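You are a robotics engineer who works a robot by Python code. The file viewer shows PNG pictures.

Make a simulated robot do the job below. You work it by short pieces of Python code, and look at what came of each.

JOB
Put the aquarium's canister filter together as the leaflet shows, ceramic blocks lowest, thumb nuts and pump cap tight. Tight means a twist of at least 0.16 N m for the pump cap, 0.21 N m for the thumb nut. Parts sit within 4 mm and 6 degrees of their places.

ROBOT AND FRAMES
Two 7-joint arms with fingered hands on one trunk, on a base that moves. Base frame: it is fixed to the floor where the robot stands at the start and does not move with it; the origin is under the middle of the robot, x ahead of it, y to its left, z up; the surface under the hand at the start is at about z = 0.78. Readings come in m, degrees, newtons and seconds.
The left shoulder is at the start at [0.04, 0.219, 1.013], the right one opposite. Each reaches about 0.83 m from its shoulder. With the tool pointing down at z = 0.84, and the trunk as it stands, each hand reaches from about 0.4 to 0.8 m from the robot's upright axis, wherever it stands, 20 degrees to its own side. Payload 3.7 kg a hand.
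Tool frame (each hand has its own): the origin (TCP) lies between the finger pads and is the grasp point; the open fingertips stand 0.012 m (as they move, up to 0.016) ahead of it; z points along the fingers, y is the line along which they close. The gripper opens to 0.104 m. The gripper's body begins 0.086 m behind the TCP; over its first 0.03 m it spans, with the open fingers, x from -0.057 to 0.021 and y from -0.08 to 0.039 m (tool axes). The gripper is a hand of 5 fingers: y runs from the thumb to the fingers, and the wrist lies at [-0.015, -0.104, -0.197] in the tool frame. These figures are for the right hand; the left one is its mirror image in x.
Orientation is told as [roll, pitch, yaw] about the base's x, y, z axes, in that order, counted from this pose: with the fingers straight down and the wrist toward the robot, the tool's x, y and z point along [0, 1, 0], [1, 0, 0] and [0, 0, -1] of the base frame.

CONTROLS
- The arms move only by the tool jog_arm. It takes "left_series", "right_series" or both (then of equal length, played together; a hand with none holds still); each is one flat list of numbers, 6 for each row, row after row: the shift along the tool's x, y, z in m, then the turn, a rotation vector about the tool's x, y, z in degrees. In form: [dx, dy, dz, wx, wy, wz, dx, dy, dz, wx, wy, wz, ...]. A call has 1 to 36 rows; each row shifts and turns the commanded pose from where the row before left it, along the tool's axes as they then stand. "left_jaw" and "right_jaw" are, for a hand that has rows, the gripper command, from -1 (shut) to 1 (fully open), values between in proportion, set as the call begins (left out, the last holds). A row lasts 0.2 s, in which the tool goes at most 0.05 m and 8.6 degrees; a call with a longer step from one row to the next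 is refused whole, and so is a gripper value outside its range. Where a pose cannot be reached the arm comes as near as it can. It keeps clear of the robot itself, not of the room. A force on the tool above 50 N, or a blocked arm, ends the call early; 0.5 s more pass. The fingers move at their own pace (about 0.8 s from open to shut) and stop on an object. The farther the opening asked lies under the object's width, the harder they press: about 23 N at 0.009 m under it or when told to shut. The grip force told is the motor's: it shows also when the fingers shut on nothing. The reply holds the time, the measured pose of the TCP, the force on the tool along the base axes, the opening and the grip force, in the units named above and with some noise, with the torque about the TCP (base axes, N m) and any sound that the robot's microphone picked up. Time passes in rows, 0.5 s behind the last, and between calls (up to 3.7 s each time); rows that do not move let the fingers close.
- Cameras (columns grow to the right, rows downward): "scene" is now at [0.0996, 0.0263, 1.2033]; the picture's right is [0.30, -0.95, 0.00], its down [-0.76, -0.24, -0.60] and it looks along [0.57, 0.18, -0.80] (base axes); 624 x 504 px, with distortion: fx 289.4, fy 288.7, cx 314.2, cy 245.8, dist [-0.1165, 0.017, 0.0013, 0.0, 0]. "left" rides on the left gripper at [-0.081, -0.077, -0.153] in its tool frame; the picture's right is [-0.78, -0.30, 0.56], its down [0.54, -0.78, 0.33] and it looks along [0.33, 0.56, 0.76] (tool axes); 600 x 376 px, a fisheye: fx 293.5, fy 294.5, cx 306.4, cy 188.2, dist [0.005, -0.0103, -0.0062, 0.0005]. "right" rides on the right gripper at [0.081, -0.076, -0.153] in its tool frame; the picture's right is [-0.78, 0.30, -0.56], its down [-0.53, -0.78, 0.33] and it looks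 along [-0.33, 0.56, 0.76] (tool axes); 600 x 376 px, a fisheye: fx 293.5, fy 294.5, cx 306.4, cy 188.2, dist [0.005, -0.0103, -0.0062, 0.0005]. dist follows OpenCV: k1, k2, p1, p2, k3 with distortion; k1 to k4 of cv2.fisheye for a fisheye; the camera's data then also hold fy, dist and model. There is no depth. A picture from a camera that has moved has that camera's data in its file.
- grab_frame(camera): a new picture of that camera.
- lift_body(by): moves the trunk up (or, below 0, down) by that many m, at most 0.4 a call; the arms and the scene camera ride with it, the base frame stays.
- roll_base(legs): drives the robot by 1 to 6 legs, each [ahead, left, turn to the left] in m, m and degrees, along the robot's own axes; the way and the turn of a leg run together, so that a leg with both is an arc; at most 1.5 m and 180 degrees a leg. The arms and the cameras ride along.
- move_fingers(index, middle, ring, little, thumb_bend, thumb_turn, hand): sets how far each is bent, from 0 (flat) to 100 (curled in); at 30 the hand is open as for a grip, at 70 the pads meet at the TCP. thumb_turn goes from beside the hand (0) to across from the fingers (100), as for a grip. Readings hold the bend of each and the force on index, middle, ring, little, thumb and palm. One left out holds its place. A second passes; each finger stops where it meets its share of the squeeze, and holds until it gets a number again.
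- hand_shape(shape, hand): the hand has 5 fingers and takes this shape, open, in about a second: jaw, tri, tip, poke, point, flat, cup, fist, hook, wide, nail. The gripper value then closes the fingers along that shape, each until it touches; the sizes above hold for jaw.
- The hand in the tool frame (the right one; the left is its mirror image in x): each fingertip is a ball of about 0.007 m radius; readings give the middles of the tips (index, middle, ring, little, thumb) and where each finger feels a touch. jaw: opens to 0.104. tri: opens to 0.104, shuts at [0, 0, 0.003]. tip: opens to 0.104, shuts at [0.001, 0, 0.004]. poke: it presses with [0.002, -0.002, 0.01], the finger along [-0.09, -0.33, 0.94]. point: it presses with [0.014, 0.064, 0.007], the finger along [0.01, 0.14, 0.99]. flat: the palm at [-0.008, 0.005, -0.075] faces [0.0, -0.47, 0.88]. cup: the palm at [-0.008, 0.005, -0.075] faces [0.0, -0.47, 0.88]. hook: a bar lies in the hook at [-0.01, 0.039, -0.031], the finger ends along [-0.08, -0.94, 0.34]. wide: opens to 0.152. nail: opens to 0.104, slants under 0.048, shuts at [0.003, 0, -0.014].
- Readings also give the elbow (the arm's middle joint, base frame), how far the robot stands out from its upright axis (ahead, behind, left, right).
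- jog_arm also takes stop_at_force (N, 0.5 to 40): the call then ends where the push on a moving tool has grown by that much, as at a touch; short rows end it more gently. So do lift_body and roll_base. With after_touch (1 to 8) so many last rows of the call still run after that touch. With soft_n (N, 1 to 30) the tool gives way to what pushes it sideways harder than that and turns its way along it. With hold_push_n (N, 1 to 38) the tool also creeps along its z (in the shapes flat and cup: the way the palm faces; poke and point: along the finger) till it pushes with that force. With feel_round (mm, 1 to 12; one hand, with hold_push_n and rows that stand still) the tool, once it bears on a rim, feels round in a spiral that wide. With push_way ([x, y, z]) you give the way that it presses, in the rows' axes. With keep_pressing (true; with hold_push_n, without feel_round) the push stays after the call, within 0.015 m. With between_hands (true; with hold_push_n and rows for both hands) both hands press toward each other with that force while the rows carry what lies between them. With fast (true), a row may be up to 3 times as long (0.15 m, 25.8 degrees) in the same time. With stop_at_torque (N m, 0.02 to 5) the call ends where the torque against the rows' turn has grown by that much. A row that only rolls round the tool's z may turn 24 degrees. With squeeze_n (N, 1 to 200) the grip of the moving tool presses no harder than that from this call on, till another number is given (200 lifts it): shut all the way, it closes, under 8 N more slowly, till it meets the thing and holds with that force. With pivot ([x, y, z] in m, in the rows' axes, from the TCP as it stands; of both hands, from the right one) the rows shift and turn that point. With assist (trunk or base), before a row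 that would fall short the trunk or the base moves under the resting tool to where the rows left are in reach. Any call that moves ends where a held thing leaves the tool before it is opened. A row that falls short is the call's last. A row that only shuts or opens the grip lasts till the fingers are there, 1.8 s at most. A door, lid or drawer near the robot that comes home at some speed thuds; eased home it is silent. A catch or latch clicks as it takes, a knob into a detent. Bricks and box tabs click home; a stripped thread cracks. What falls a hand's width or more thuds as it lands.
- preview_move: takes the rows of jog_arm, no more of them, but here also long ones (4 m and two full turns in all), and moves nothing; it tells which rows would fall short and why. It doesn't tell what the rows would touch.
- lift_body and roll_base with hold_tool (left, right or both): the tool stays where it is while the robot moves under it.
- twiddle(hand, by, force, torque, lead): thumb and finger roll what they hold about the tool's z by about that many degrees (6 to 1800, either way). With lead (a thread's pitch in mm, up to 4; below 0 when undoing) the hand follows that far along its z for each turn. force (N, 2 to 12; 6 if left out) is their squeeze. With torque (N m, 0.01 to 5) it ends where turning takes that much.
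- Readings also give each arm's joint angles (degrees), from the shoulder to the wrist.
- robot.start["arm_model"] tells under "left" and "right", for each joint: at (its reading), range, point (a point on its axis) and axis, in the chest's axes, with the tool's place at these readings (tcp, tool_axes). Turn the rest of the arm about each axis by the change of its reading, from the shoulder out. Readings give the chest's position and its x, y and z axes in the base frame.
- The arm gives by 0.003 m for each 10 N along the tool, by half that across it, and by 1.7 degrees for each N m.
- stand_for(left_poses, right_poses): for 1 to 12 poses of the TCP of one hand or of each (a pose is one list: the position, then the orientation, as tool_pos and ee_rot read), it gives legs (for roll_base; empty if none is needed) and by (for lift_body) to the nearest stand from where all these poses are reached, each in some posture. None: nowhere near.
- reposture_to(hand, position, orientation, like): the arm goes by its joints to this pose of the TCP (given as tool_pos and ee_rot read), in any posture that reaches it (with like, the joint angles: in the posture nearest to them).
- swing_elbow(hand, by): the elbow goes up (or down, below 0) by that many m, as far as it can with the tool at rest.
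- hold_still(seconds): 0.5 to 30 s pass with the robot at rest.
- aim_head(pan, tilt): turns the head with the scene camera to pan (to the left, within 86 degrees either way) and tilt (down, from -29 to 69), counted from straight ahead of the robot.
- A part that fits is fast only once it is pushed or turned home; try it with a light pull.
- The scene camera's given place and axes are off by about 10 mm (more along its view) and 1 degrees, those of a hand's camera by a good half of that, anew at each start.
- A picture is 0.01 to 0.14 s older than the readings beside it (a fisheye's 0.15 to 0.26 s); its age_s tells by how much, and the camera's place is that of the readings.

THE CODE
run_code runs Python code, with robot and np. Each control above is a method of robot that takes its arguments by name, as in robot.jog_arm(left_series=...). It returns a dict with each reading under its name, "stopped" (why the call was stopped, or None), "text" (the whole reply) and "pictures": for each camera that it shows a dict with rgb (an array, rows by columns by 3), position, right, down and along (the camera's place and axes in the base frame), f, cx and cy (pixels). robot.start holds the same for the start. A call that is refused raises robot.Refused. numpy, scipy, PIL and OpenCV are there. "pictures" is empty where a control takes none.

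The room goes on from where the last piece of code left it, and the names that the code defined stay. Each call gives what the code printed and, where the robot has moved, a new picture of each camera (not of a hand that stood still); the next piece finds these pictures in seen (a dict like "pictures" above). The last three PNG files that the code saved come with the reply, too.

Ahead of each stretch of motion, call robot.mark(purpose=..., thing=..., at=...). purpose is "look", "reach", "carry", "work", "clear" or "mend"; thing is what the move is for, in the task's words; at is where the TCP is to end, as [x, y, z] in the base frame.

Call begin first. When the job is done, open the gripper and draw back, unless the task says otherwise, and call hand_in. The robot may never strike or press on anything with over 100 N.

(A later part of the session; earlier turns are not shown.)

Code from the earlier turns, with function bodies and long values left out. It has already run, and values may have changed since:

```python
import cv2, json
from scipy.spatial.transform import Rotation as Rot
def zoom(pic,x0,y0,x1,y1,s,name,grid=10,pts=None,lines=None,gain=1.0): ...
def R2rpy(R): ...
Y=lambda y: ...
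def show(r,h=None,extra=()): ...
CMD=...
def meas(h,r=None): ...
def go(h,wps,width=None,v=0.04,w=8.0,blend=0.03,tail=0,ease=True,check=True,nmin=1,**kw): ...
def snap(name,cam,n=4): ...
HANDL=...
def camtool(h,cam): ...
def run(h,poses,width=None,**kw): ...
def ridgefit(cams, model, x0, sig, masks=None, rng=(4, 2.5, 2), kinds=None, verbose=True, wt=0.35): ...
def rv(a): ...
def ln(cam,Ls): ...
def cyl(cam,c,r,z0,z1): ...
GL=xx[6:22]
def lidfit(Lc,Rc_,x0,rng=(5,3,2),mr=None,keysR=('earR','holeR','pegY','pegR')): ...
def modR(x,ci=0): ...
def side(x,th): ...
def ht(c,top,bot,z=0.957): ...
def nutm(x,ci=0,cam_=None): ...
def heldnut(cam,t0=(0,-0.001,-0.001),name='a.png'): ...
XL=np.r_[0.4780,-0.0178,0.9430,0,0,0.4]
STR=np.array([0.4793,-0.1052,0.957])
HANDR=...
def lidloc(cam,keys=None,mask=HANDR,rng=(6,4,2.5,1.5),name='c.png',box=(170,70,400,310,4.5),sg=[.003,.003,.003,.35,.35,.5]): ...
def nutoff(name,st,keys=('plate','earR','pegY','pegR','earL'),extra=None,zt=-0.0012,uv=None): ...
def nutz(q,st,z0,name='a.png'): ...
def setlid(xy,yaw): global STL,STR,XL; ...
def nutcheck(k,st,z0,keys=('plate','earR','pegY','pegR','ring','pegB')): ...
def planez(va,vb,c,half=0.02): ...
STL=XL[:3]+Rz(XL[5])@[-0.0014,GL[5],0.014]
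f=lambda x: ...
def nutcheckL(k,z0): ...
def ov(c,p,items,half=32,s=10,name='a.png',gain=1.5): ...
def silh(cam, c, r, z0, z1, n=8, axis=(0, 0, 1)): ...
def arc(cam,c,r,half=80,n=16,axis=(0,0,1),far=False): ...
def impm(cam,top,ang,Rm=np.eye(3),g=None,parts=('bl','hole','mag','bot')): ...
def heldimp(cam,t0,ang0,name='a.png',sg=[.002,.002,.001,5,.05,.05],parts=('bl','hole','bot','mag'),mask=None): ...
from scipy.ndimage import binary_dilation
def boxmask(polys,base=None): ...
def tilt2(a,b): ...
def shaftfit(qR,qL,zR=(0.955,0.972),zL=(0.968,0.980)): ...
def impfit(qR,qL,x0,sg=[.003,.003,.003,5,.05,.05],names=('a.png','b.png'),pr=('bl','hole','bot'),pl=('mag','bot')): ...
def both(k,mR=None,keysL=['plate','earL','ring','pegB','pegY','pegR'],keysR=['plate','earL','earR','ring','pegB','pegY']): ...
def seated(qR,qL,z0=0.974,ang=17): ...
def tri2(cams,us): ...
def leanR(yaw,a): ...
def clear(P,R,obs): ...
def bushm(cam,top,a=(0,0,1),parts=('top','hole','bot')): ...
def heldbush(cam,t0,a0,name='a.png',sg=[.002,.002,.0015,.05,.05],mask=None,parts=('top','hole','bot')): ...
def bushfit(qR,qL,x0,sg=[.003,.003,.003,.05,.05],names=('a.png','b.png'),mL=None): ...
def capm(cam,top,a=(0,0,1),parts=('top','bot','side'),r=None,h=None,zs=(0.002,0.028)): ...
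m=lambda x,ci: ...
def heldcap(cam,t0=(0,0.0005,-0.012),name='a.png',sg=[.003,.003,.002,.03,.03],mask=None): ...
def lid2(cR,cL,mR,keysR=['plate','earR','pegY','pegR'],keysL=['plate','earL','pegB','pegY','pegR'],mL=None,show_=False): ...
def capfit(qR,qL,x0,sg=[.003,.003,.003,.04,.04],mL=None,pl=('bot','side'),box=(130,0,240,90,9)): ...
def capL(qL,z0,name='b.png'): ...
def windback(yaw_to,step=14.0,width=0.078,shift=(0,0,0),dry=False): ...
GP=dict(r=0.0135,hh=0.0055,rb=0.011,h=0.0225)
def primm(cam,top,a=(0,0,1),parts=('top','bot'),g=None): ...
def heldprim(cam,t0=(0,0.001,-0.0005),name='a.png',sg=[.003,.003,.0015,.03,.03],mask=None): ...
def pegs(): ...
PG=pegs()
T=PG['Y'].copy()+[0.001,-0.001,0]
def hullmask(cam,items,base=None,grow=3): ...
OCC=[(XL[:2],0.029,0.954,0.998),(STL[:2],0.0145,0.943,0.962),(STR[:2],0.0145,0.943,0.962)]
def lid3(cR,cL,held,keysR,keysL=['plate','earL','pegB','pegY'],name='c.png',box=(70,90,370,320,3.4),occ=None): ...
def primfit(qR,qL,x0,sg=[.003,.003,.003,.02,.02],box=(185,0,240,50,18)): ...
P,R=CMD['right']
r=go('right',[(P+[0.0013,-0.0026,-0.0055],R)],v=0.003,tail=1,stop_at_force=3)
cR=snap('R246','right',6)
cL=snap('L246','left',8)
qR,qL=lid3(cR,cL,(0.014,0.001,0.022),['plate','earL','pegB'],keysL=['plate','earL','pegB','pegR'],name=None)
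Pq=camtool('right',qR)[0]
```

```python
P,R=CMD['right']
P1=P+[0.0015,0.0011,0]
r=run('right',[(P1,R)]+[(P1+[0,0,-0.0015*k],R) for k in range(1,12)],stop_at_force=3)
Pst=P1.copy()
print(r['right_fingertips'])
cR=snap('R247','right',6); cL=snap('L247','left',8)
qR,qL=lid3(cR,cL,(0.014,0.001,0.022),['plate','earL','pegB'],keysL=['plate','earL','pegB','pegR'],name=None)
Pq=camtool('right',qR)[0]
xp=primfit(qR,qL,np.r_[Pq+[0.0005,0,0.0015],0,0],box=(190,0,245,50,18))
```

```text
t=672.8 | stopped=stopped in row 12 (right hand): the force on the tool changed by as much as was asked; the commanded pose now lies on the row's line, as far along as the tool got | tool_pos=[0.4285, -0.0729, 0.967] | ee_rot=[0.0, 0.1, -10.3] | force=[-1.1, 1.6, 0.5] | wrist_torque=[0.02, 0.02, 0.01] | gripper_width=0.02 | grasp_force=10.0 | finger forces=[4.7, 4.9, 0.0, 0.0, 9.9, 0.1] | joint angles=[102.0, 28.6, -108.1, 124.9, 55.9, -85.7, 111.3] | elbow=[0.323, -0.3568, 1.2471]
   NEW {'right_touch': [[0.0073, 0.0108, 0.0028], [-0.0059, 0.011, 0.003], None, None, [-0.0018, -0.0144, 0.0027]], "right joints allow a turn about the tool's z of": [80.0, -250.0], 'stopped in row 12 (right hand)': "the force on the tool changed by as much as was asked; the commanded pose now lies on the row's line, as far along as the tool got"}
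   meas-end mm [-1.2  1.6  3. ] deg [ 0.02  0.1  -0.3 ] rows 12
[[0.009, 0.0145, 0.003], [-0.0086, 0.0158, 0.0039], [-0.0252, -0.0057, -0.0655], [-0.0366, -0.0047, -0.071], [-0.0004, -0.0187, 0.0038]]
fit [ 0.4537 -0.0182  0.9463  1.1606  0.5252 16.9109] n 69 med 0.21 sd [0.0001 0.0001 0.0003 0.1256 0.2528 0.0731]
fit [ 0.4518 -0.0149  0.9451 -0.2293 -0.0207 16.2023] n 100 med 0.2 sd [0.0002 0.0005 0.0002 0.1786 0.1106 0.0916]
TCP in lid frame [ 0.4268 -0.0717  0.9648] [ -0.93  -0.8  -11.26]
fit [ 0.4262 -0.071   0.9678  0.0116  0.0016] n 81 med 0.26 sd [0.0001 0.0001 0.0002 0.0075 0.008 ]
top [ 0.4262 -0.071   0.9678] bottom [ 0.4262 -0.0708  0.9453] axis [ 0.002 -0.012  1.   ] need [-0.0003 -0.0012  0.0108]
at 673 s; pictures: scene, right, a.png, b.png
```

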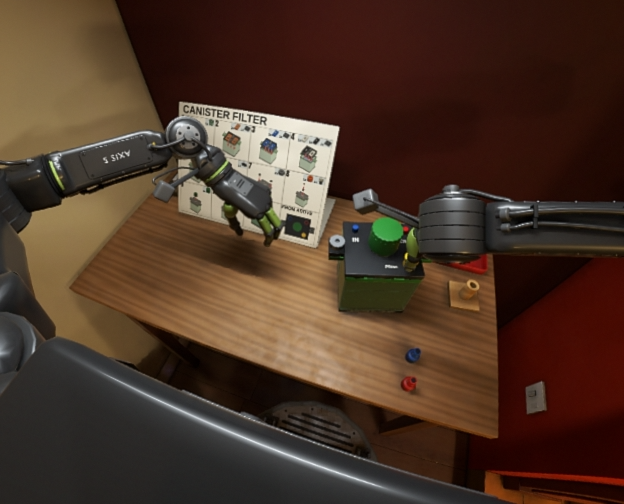

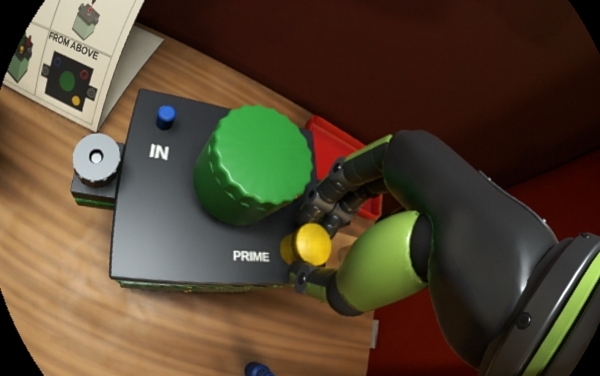

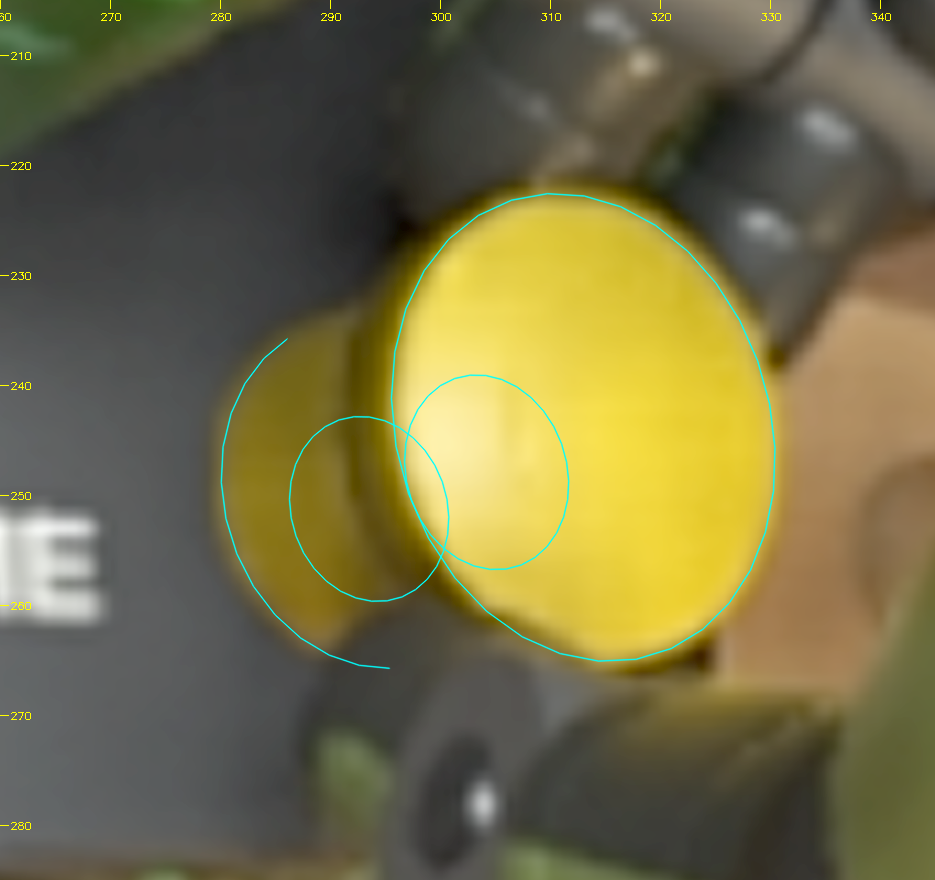

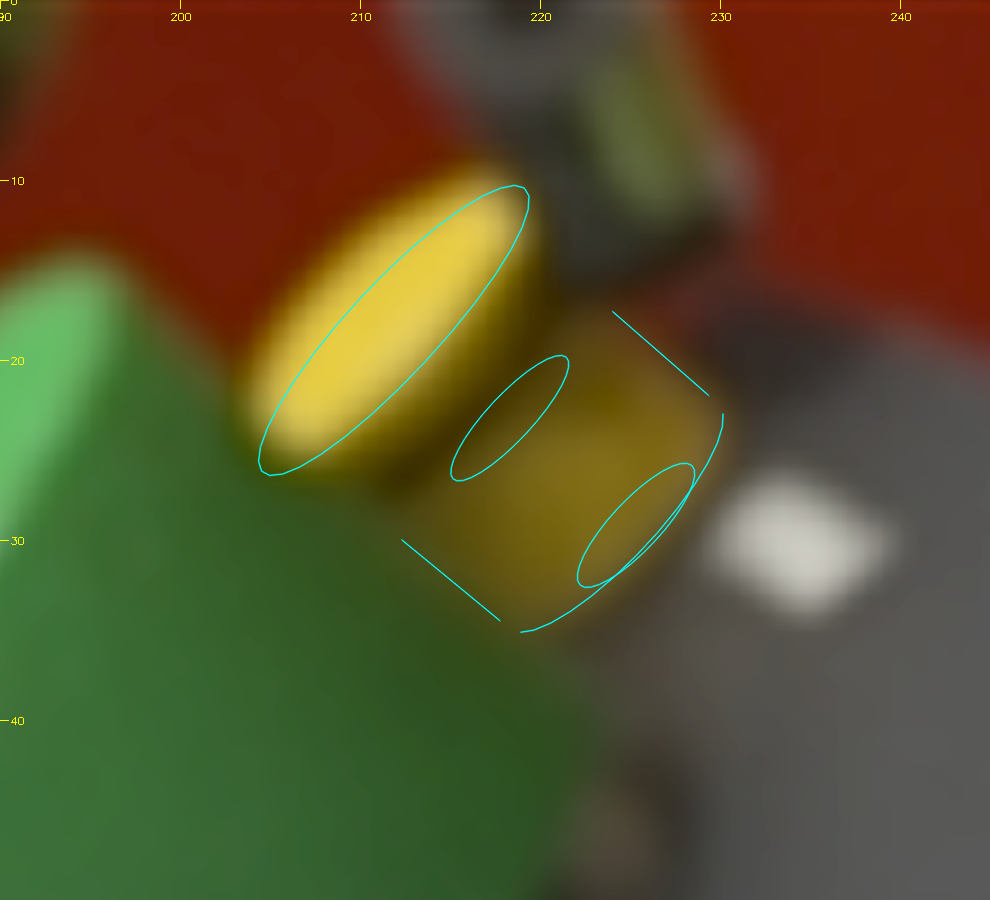

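```python
robot.mark(purpose='work',thing='yellow primer',at=[0.426,-0.072,0.964])
r=robot.jog_arm(right_series=[0.]*6*9,right_jaw=-1,squeeze_n=20,hold_push_n=13); show(r,'right',['right_fingertips'])
CMD['right']=meas('right',r)
print([l for l in r['text'].split('\n') if 'sound' in l.lower() or 'click' in l.lower()])
cR=snap('R248','right',6); cL=snap('L248','left',8)
qR,qL=lid3(cR,cL,(0.014,0.001,0.022),['plate','earL','pegB'],keysL=['plate','earL','pegB','pegR'],name=None)
xp=primfit(qR,qL,np.r_[0.426,-0.0715,0.966,0,0],box=(190,0,245,50,18))
```

```text
t=674.7 | stopped=None | tool_pos=[0.429, -0.0726, 0.9573] | ee_rot=[0.1, -0.5, -10.4] | force=[-4.0, 0.1, 12.5] | wrist_torque=[-0.04, -0.05, 0.0] | gripper_width=0.0168 | grasp_force=20.8 | finger forces=[7.5, 10.4, 0.0, 0.1, 19.6, 0.1] | joint angles=[100.5, 28.3, -108.9, 124.6, 53.9, -85.6, 112.1] | elbow=[0.3257, -0.3527, 1.2371] | fingertips=[[0.008, 0.0123, 0.0024], [-0.0094, 0.0114, 0.003], [-0.0252, -0.0057, -0.0655], [-0.0366, -0.0047, -0.071], [0.0001, -0.0162, 0.0022]]
   NEW {'left_mean force': [0.29, 0.11, 0.2], 'right_mean force': [-2.36, 0.38, 8.28], 'right_touch': [[0.0067, 0.0094, 0.0014], [-0.0063, 0.0086, 0.004], None, None, [-0.0004, -0.0114, 0.0005]], "right joints allow a turn about the tool's z of": [80.0, -70.0], 'heard': 'snap'}
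[]
fit [ 0.4534 -0.019   0.9445  0.4714  0.7262 16.7732] n 63 med 0.27 sd [0.0001 0.0001 0.0003 0.1632 0.231  0.0796]
fit [ 0.4527 -0.0153  0.9451 -0.5005 -0.0001 16.1288] n 94 med 0.21 sd [0.0002 0.0005 0.0002 0.1621 0.1192 0.1104]
TCP in lid frame [ 0.4252 -0.0726  0.9559] [ -0.14  -1.22 -11.18]
fit [ 0.4254 -0.0715  0.9666  0.0048  0.0009] n 84 med 0.39 sd [0.0001 0.0002 0.0002 0.0067 0.0083]
top [ 0.4254 -0.0715  0.9666] bottom [ 0.4254 -0.0714  0.9441] axis [ 0.001 -0.005  1.   ] need [ 0.0005 -0.0006  0.012 ]
at 675 s; pictures: scene, right, a.png, b.png
```

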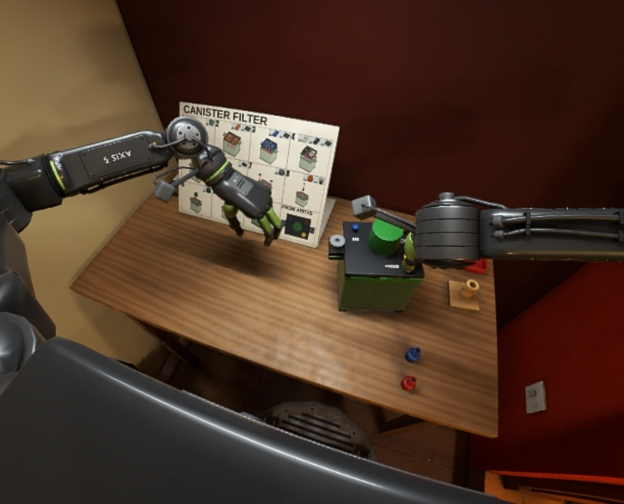

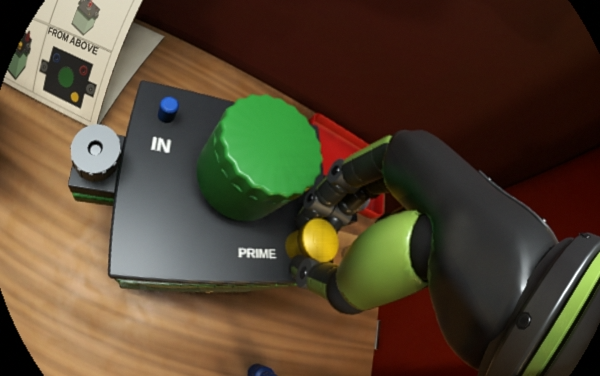

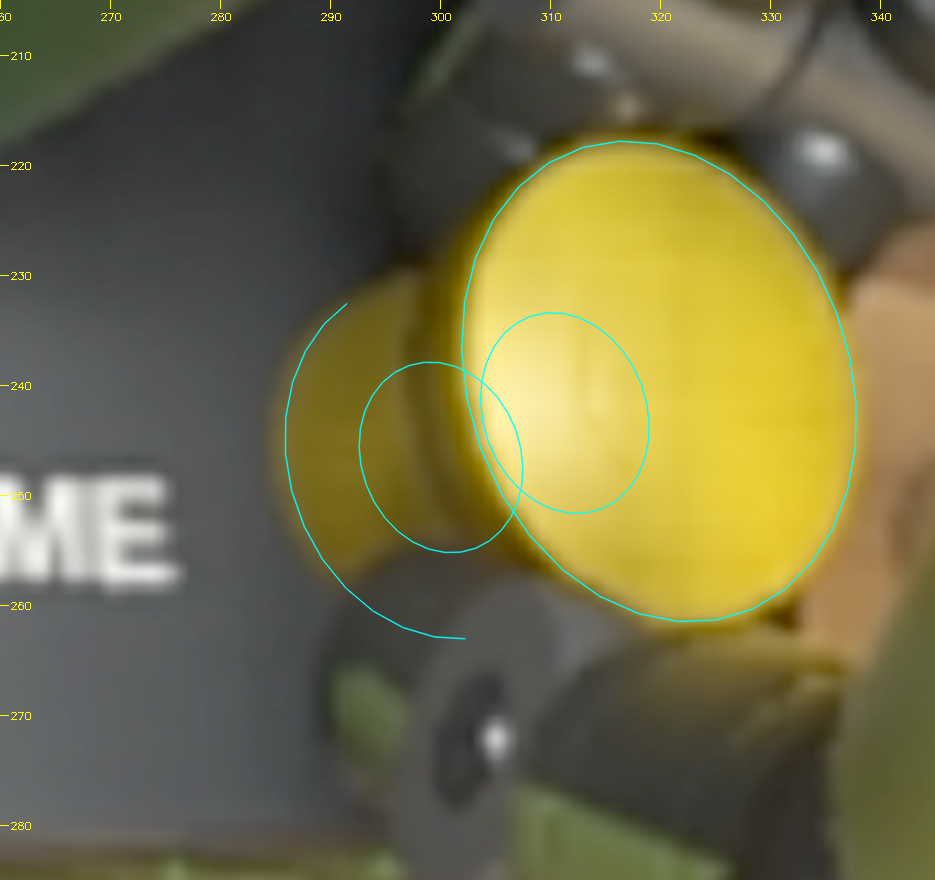

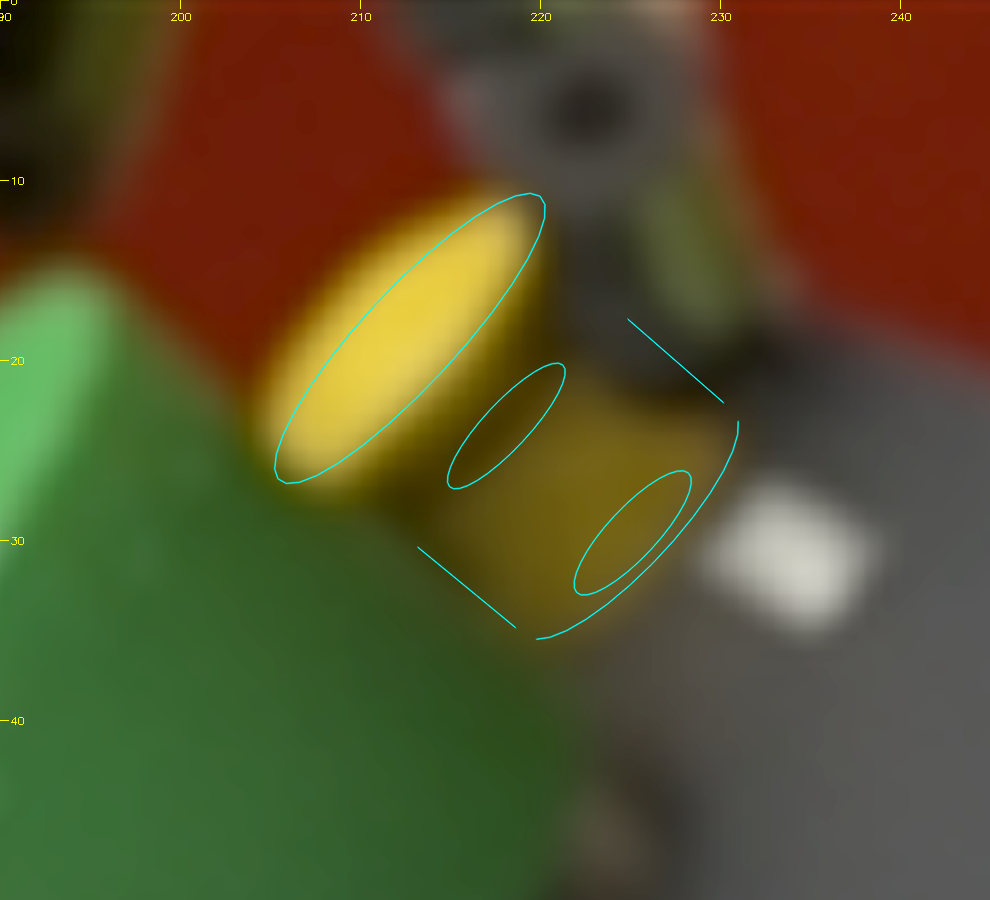

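```python
r=robot.jog_arm(right_series=[0.]*6*6,hold_push_n=3,push_way=[0,0,-1]); show(r,'right',['right_fingertips'])
CMD['right']=meas('right',r)
cR=snap('R249','right',6); cL=snap('L249','left',8)
qR,qL=lid3(cR,cL,(0.014,0.011,0.012),['plate','earL','pegB'],keysL=['plate','earL','pegB','pegR'],name=None)
xp=primfit(qR,qL,np.r_[0.426,-0.0715,0.9665,0,0],box=(190,0,245,50,18))
```

```text
t=676.2 | stopped=None | tool_pos=[0.4277, -0.0749, 0.965] | ee_rot=[0.1, 0.0, -10.3] | force=[-1.5, 0.0, 0.6] | wrist_torque=[0.01, 0.01, -0.02] | gripper_width=0.0164 | grasp_force=19.9 | finger forces=[9.9, 11.1, 0.0, 0.0, 17.2, 0.0] | joint angles=[101.3, 28.8, -107.8, 125.1, 55.5, -86.1, 111.2] | elbow=[0.3253, -0.3554, 1.2431] | fingertips=[[0.0081, 0.0126, 0.0031], [-0.0081, 0.0125, 0.0045], [-0.0252, -0.0057, -0.0655], [-0.0366, -0.0047, -0.071], [-0.0007, -0.0136, 0.0026]]
   NEW {'left_mean force': [-0.07, -0.05, 0.05], 'right_mean force': [-2.38, 0.98, 0.59], 'right_touch': [[0.0064, 0.0101, 0.0008], [-0.0058, 0.0106, 0.0035], None, None, [-0.0006, -0.0098, 0.0015]], "right joints allow a turn about the tool's z of": [80.0, -250.0], 'heard': 'pop'}
fit [ 0.4548 -0.0177  0.9463  0.5624  0.5574 16.7334] n 69 med 0.3 sd [0.0001 0.0001 0.0002 0.122  0.2226 0.0739]
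fit [ 0.4535 -0.0147  0.9444 -0.424  -0.0561 16.0725] n 94 med 0.17 sd [0.0002 0.0005 0.0002 0.1436 0.1137 0.0963]
TCP in lid frame [ 0.4246 -0.073   0.9624] [ -0.37  -0.62 -11.14]
fit [ 0.4276 -0.0748  0.9646  0.002  -0.028 ] n 68 med 0.33 sd [0.0001 0.0002 0.0002 0.0062 0.0096]
top [ 0.4276 -0.0748  0.9646] bottom [ 0.4283 -0.0748  0.9421] axis [-0.028 -0.002  1.   ] need [-0.0024  0.0028  0.014 ]
at 676 s; pictures: scene, right, a.png, b.png
```

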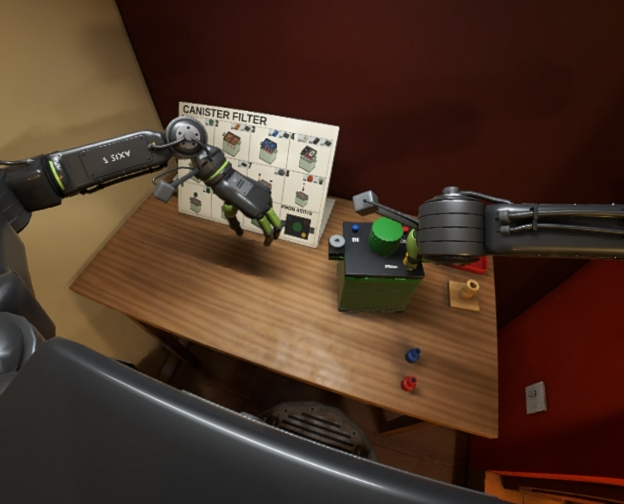

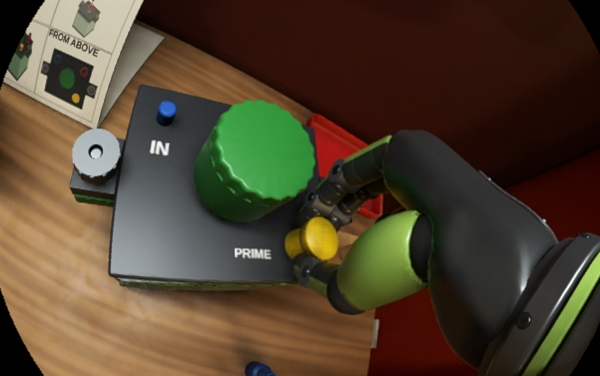

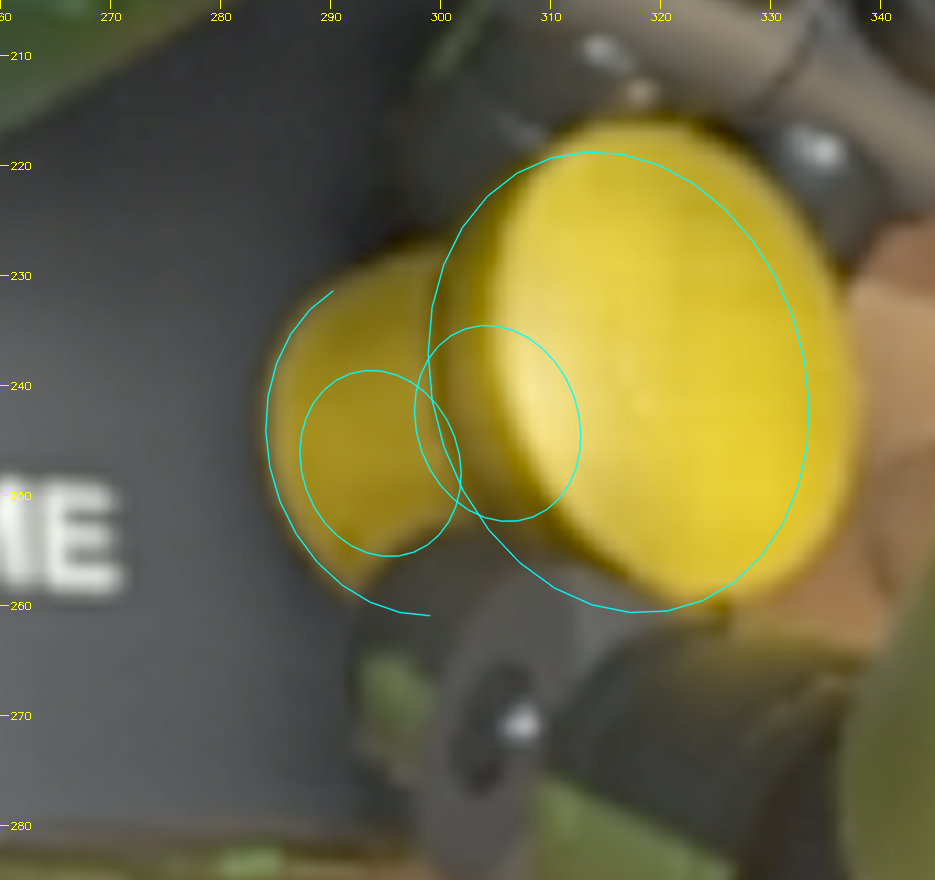

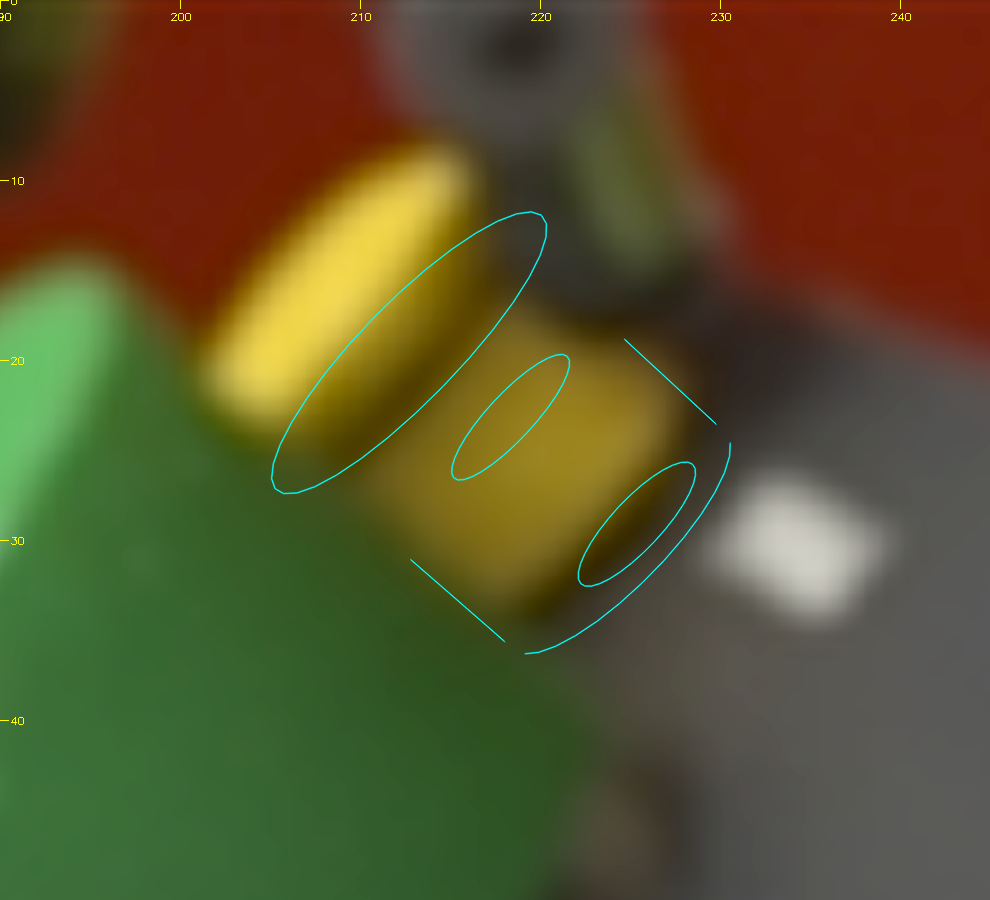

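```python
robot.mark(purpose='mend',thing='yellow primer',at=[0.427,-0.073,0.976])
P,R=CMD['right']; R=Y(-10); CMD['right']=(P,R)
r=run('right',[(P+[0,0,z],R) for z in(0.002,0.005,0.008,0.010,0.010)],squeeze_n=10)
print(r['right_fingertips'])
cR=snap('R250','right',6); cL=snap('L250','left',8)
qR,qL=lid3(cR,cL,(0.015,0.011,0.012),['plate','earL','pegB'],keysL=['plate','earL','pegB','pegR'],name=None)
Pq=camtool('right',qR)[0]
GP['h']=0.0232
xp=primfit(qR,qL,np.r_[Pq+[0.001,0.0,0.011],0.05,0.05],sg=[.003,.003,.003,.08,.08],box=(185,0,240,50,18))
```

```text
t=677.7 | stopped=None | tool_pos=[0.4293, -0.0746, 0.9759] | ee_rot=[0.1, 0.0, -10.4] | force=[-0.1, -0.3, 0.0] | wrist_torque=[0.03, 0.02, -0.02] | gripper_width=0.0182 | grasp_force=7.1 | finger forces=[3.5, 3.1, 0.0, 0.1, 4.7, 0.0] | joint angles=[102.3, 28.9, -106.6, 125.1, 57.1, -86.7, 110.5] | elbow=[0.3224, -0.358, 1.2469]
   NEW {'right_touch': [[0.0061, 0.0097, 0.0011], [-0.0048, 0.0106, 0.0025], None, None, [-0.0008, -0.0095, 0.0016]], "right joints allow a turn about the tool's z of": [80.0, -250.0]}
   meas-end mm [1.6 0.3 0.9] deg [ 0.1  -0.02 -0.4 ] rows 5
[[0.0078, 0.0141, 0.0027], [-0.0086, 0.0132, 0.0039], [-0.0252, -0.0057, -0.0655], [-0.0366, -0.0047, -0.071], [0.0002, -0.0161, 0.0017]]
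fit [ 0.4541 -0.0168  0.9439  0.4409  0.6475 16.6798] n 69 med 0.26 sd [0.0001 0.0001 0.0003 0.1322 0.2254 0.0736]
fit [ 0.4535 -0.0142  0.9447 -0.2678 -0.0821 15.9781] n 99 med 0.24 sd [0.0002 0.0005 0.0002 0.1383 0.1152 0.0982]
TCP in lid frame [ 0.4252 -0.0723  0.9742] [ -0.28  -0.77 -11.14]
fit [ 0.4275 -0.0726  0.9834  0.0752  0.0248] n 79 med 0.27 sd [0.0001 0.0001 0.0002 0.0064 0.0077]
top [ 0.4275 -0.0726  0.9834] bottom [ 0.4269 -0.0708  0.9603] axis [ 0.025 -0.075  0.997] need [-0.001  -0.0011 -0.0042]
at 678 s; pictures: scene, right, a.png, b.png
```

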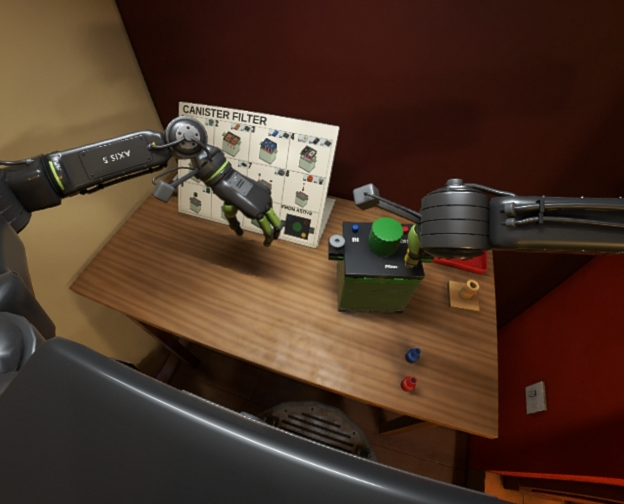

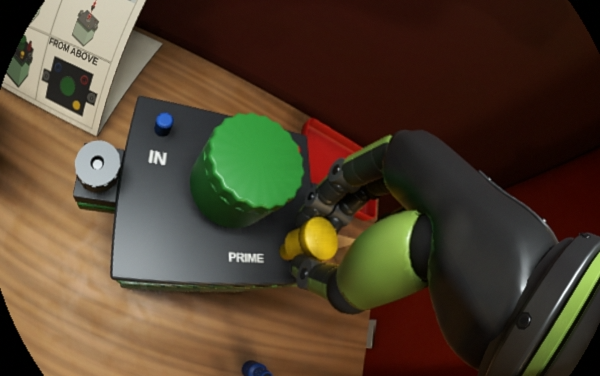

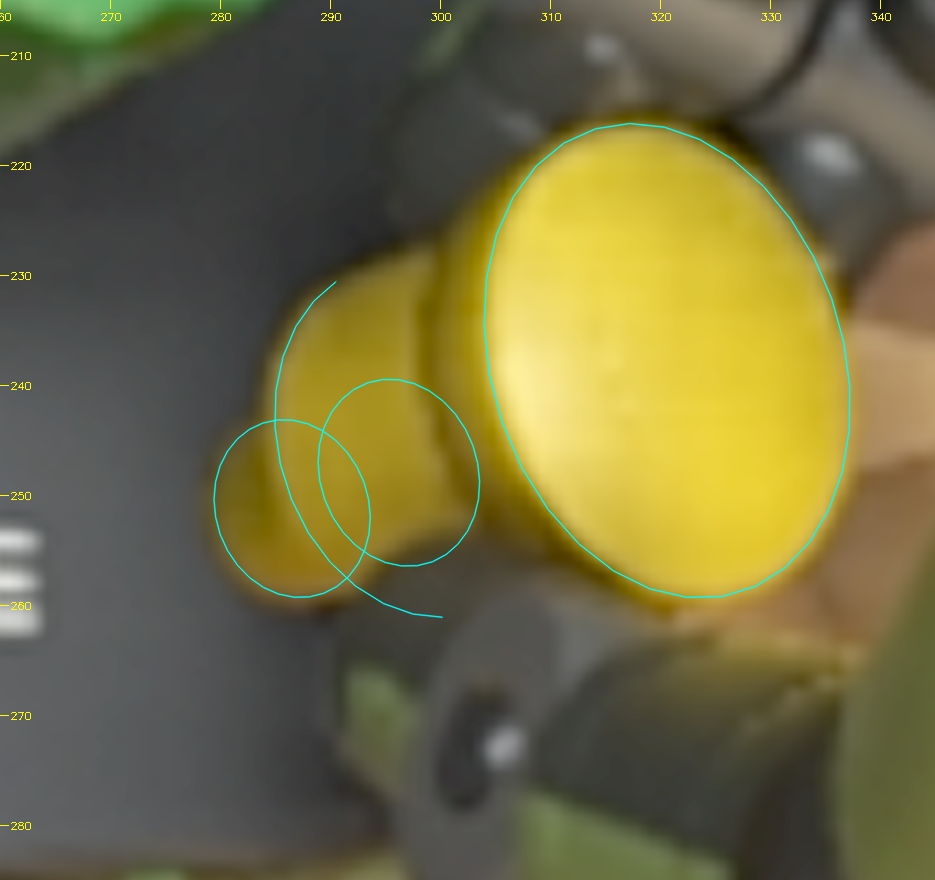

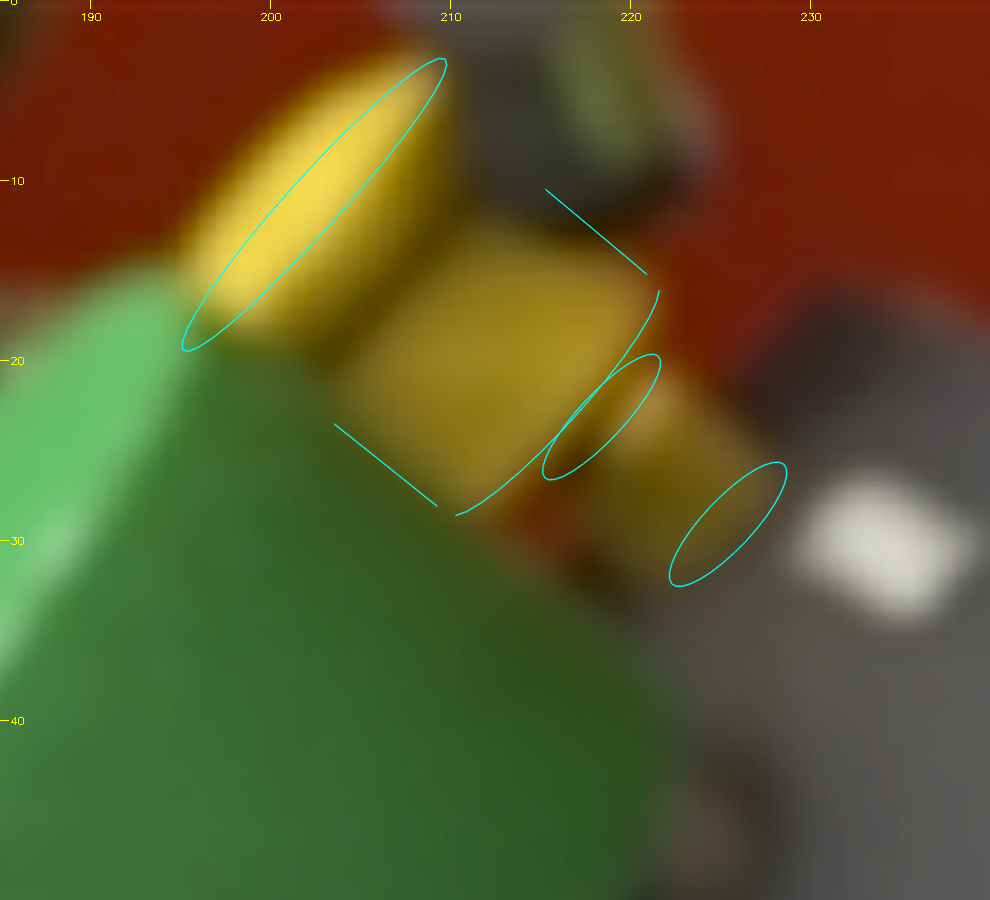

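```python
P,R=CMD['right']
dR=Rot.from_rotvec([-0.068,-0.02,0]).as_matrix()
r=go('right',[(P+[-0.001,-0.0001,-0.002],dR@R)],v=0.003,w=2,tail=2,stop_at_force=3)
cR=snap('R251','right',6); cL=snap('L251','left',8)
qR,qL=lid3(cR,cL,(0.015,0.011,0.014),['plate','earL','pegB'],keysL=['plate','earL','pegB','pegR'],name=None)
Pq=camtool('right',qR)[0]
xp=primfit(qR,qL,np.r_[Pq+[0.002,0.0005,0.009],0.0,0.0],sg=[.003,.003,.003,.05,.05],box=(185,0,240,50,18))
```

```text
t=679.0 | stopped=None | tool_pos=[0.4269, -0.0763, 0.974] | ee_rot=[-3.7, -1.7, -10.8] | force=[0.1, -0.9, -0.3] | wrist_torque=[0.03, -0.04, 0.0] | gripper_width=0.0173 | grasp_force=6.7 | finger forces=[3.4, 3.1, 0.1, 0.1, 4.3, 0.0] | joint angles=[102.8, 26.0, -107.5, 124.6, 57.2, -90.4, 111.2] | elbow=[0.326, -0.3409, 1.2497]
   NEW {'left_mean force': [0.1, 0.35, 0.13], 'right_mean force': [-0.33, -0.23, -0.19], 'right_touch': [[0.0058, 0.0099, 0.0032], [-0.0052, 0.0099, 0.003], None, None, [-0.0016, -0.0106, 0.001]], "right joints allow a turn about the tool's z of": [100.0, -260.0]}
   meas-cmd mm [ 0.2 -1.3  1. ] deg [-0.04  0.11 -0.86] rows 6
fit [ 0.4535 -0.0177  0.9449  0.4963  0.6375 16.6248] n 64 med 0.28 sd [0.0001 0.0001 0.0003 0.1715 0.2292 0.0782]
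fit [ 0.4536 -0.0148  0.9447 -0.5062  0.0236 15.9871] n 99 med 0.22 sd [0.0002 0.0005 0.0002 0.1147 0.114  0.1082]
TCP in lid frame [ 0.4237 -0.0735  0.9732] [ -3.78  -2.33 -11.5 ]
fit [ 0.4257 -0.0738  0.9817  0.0218 -0.007 ] n 83 med 0.23 sd [0.0001 0.0002 0.0002 0.0065 0.0072]
top [ 0.4257 -0.0738  0.9817] bottom [ 0.4259 -0.0732  0.9585] axis [-0.007 -0.022  1.   ] need [-0.      0.0013 -0.0024]
at 679 s; pictures: scene, right, a.png, b.png
```

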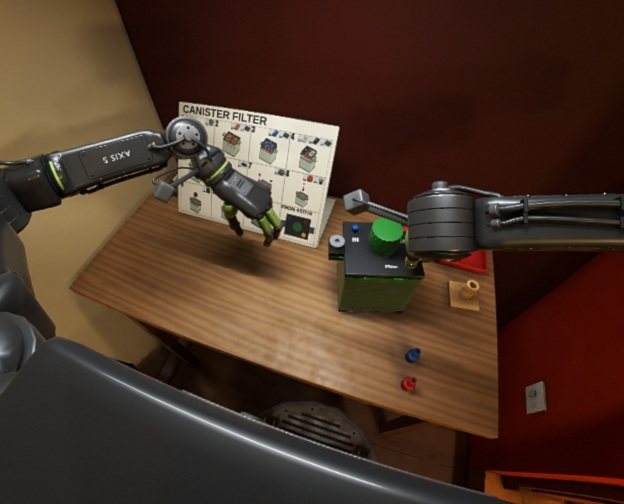

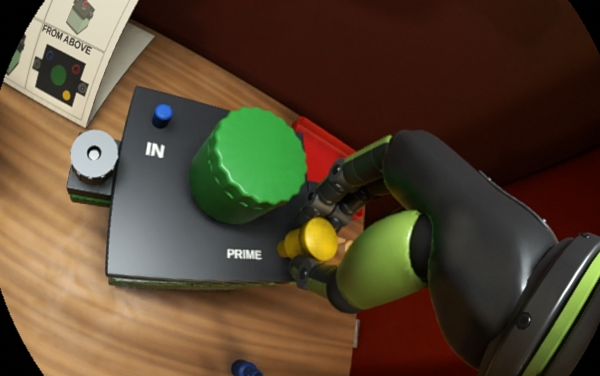

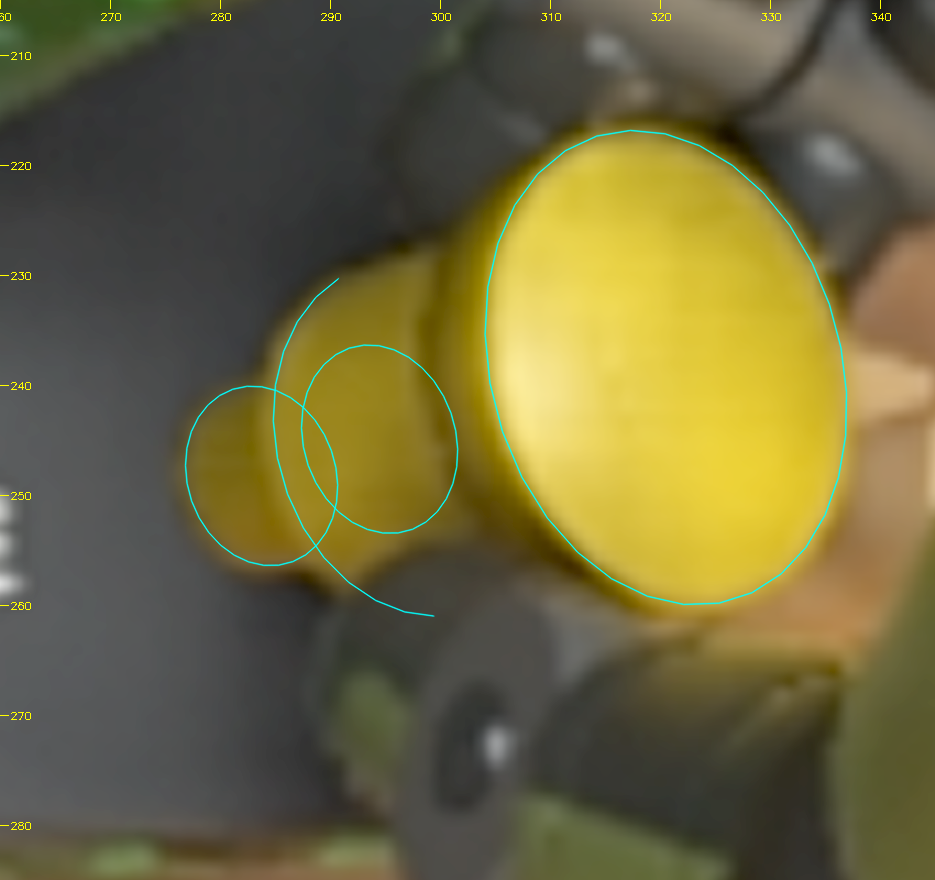

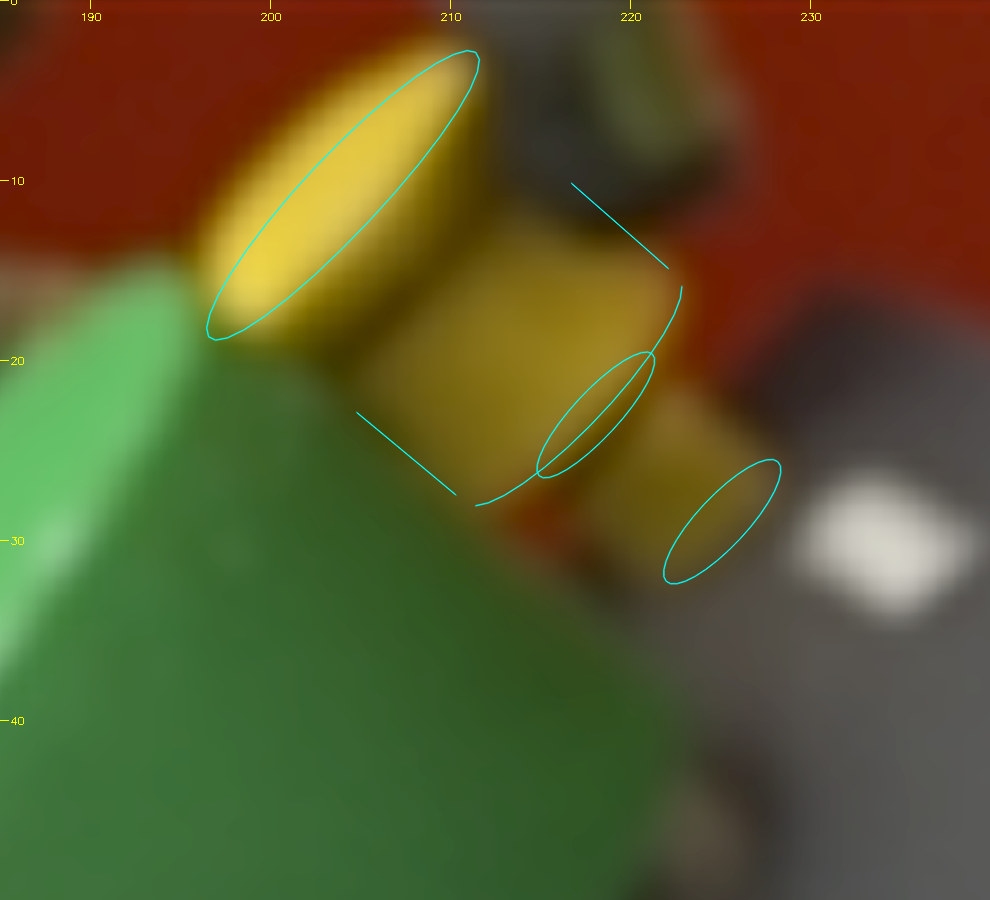

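```python
P,R=CMD['right']
P1=P+[0.0002,0.0013,0]
r=run('right',[(P1,R)]+[(P1+[0,0,-0.0015*k],R) for k in range(1,12)],stop_at_force=3)
CMD['right']=(np.array([P1[0],P1[1],r['right_tool_pos'][2]]),R)
print(r['right_fingertips'])
cR=snap('R252','right',6); cL=snap('L252','left',8)
qR,qL=lid3(cR,cL,(0.015,0.011,0.014),['plate','earL','pegB'],keysL=['plate','earL','pegB','pegR'],name=None)
Pq=camtool('right',qR)[0]
xp=primfit(qR,qL,np.r_[Pq+[0.002,0.0,0.009],0.0,0.0],sg=[.003,.003,.003,.05,.05],box=(190,0,245,50,18))
```

```text
t=682.1 | stopped=stopped in row 12 (right hand): the force on the tool changed by as much as was asked; the commanded pose now lies on the row's line, as far along as the tool got | tool_pos=[0.4295, -0.0729, 0.9586] | ee_rot=[-3.7, -1.6, -10.8] | force=[-1.7, 1.3, 0.9] | wrist_torque=[0.02, -0.01, 0.02] | gripper_width=0.017 | grasp_force=10.7 | finger forces=[4.0, 4.1, 0.1, 0.0, 7.4, 0.1] | joint angles=[100.8, 25.3, -108.6, 123.8, 54.9, -89.9, 112.0] | elbow=[0.3294, -0.3424, 1.2414]
   NEW {'right_touch': [[0.006, 0.0101, 0.002], [-0.0053, 0.01, 0.003], None, None, [-0.0012, -0.0107, 0.0017]], "right joints allow a turn about the tool's z of": [80.0, -260.0], 'stopped in row 12 (right hand)': "the force on the tool changed by as much as was asked; the commanded pose now lies on the row's line, as far along as the tool got"}
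   meas-end mm [2.6 0.8 2.1] deg [-0.02  0.21 -0.86] rows 12
[[0.008, 0.013, 0.0026], [-0.0086, 0.0132, 0.0039], [-0.0252, -0.0057, -0.0655], [-0.0366, -0.0047, -0.071], [-0.0006, -0.0169, 0.0022]]
fit [ 0.4548 -0.0192  0.9443  0.4813  0.6294 16.7599] n 60 med 0.24 sd [0.0001 0.0001 0.0003 0.26   0.2123 0.0771]
fit [ 0.4535 -0.0147  0.9446 -0.4569 -0.0013 15.8748] n 94 med 0.19 sd [0.0002 0.0005 0.0002 0.1358 0.1171 0.0923]
TCP in lid frame [ 0.4251 -0.0719  0.9582] [ -3.78  -2.38 -11.54]
fit [ 0.4265 -0.0716  0.9679 -0.0033  0.0125] n 80 med 0.26 sd [0.0001 0.0002 0.0002 0.0063 0.0077]
top [ 0.4265 -0.0716  0.9679] bottom [ 0.4262 -0.0716  0.9447] axis [0.012 0.003 1.   ] need [-0.0003 -0.0003  0.0114]
at 682 s; pictures: scene, right, a.png, b.png
```

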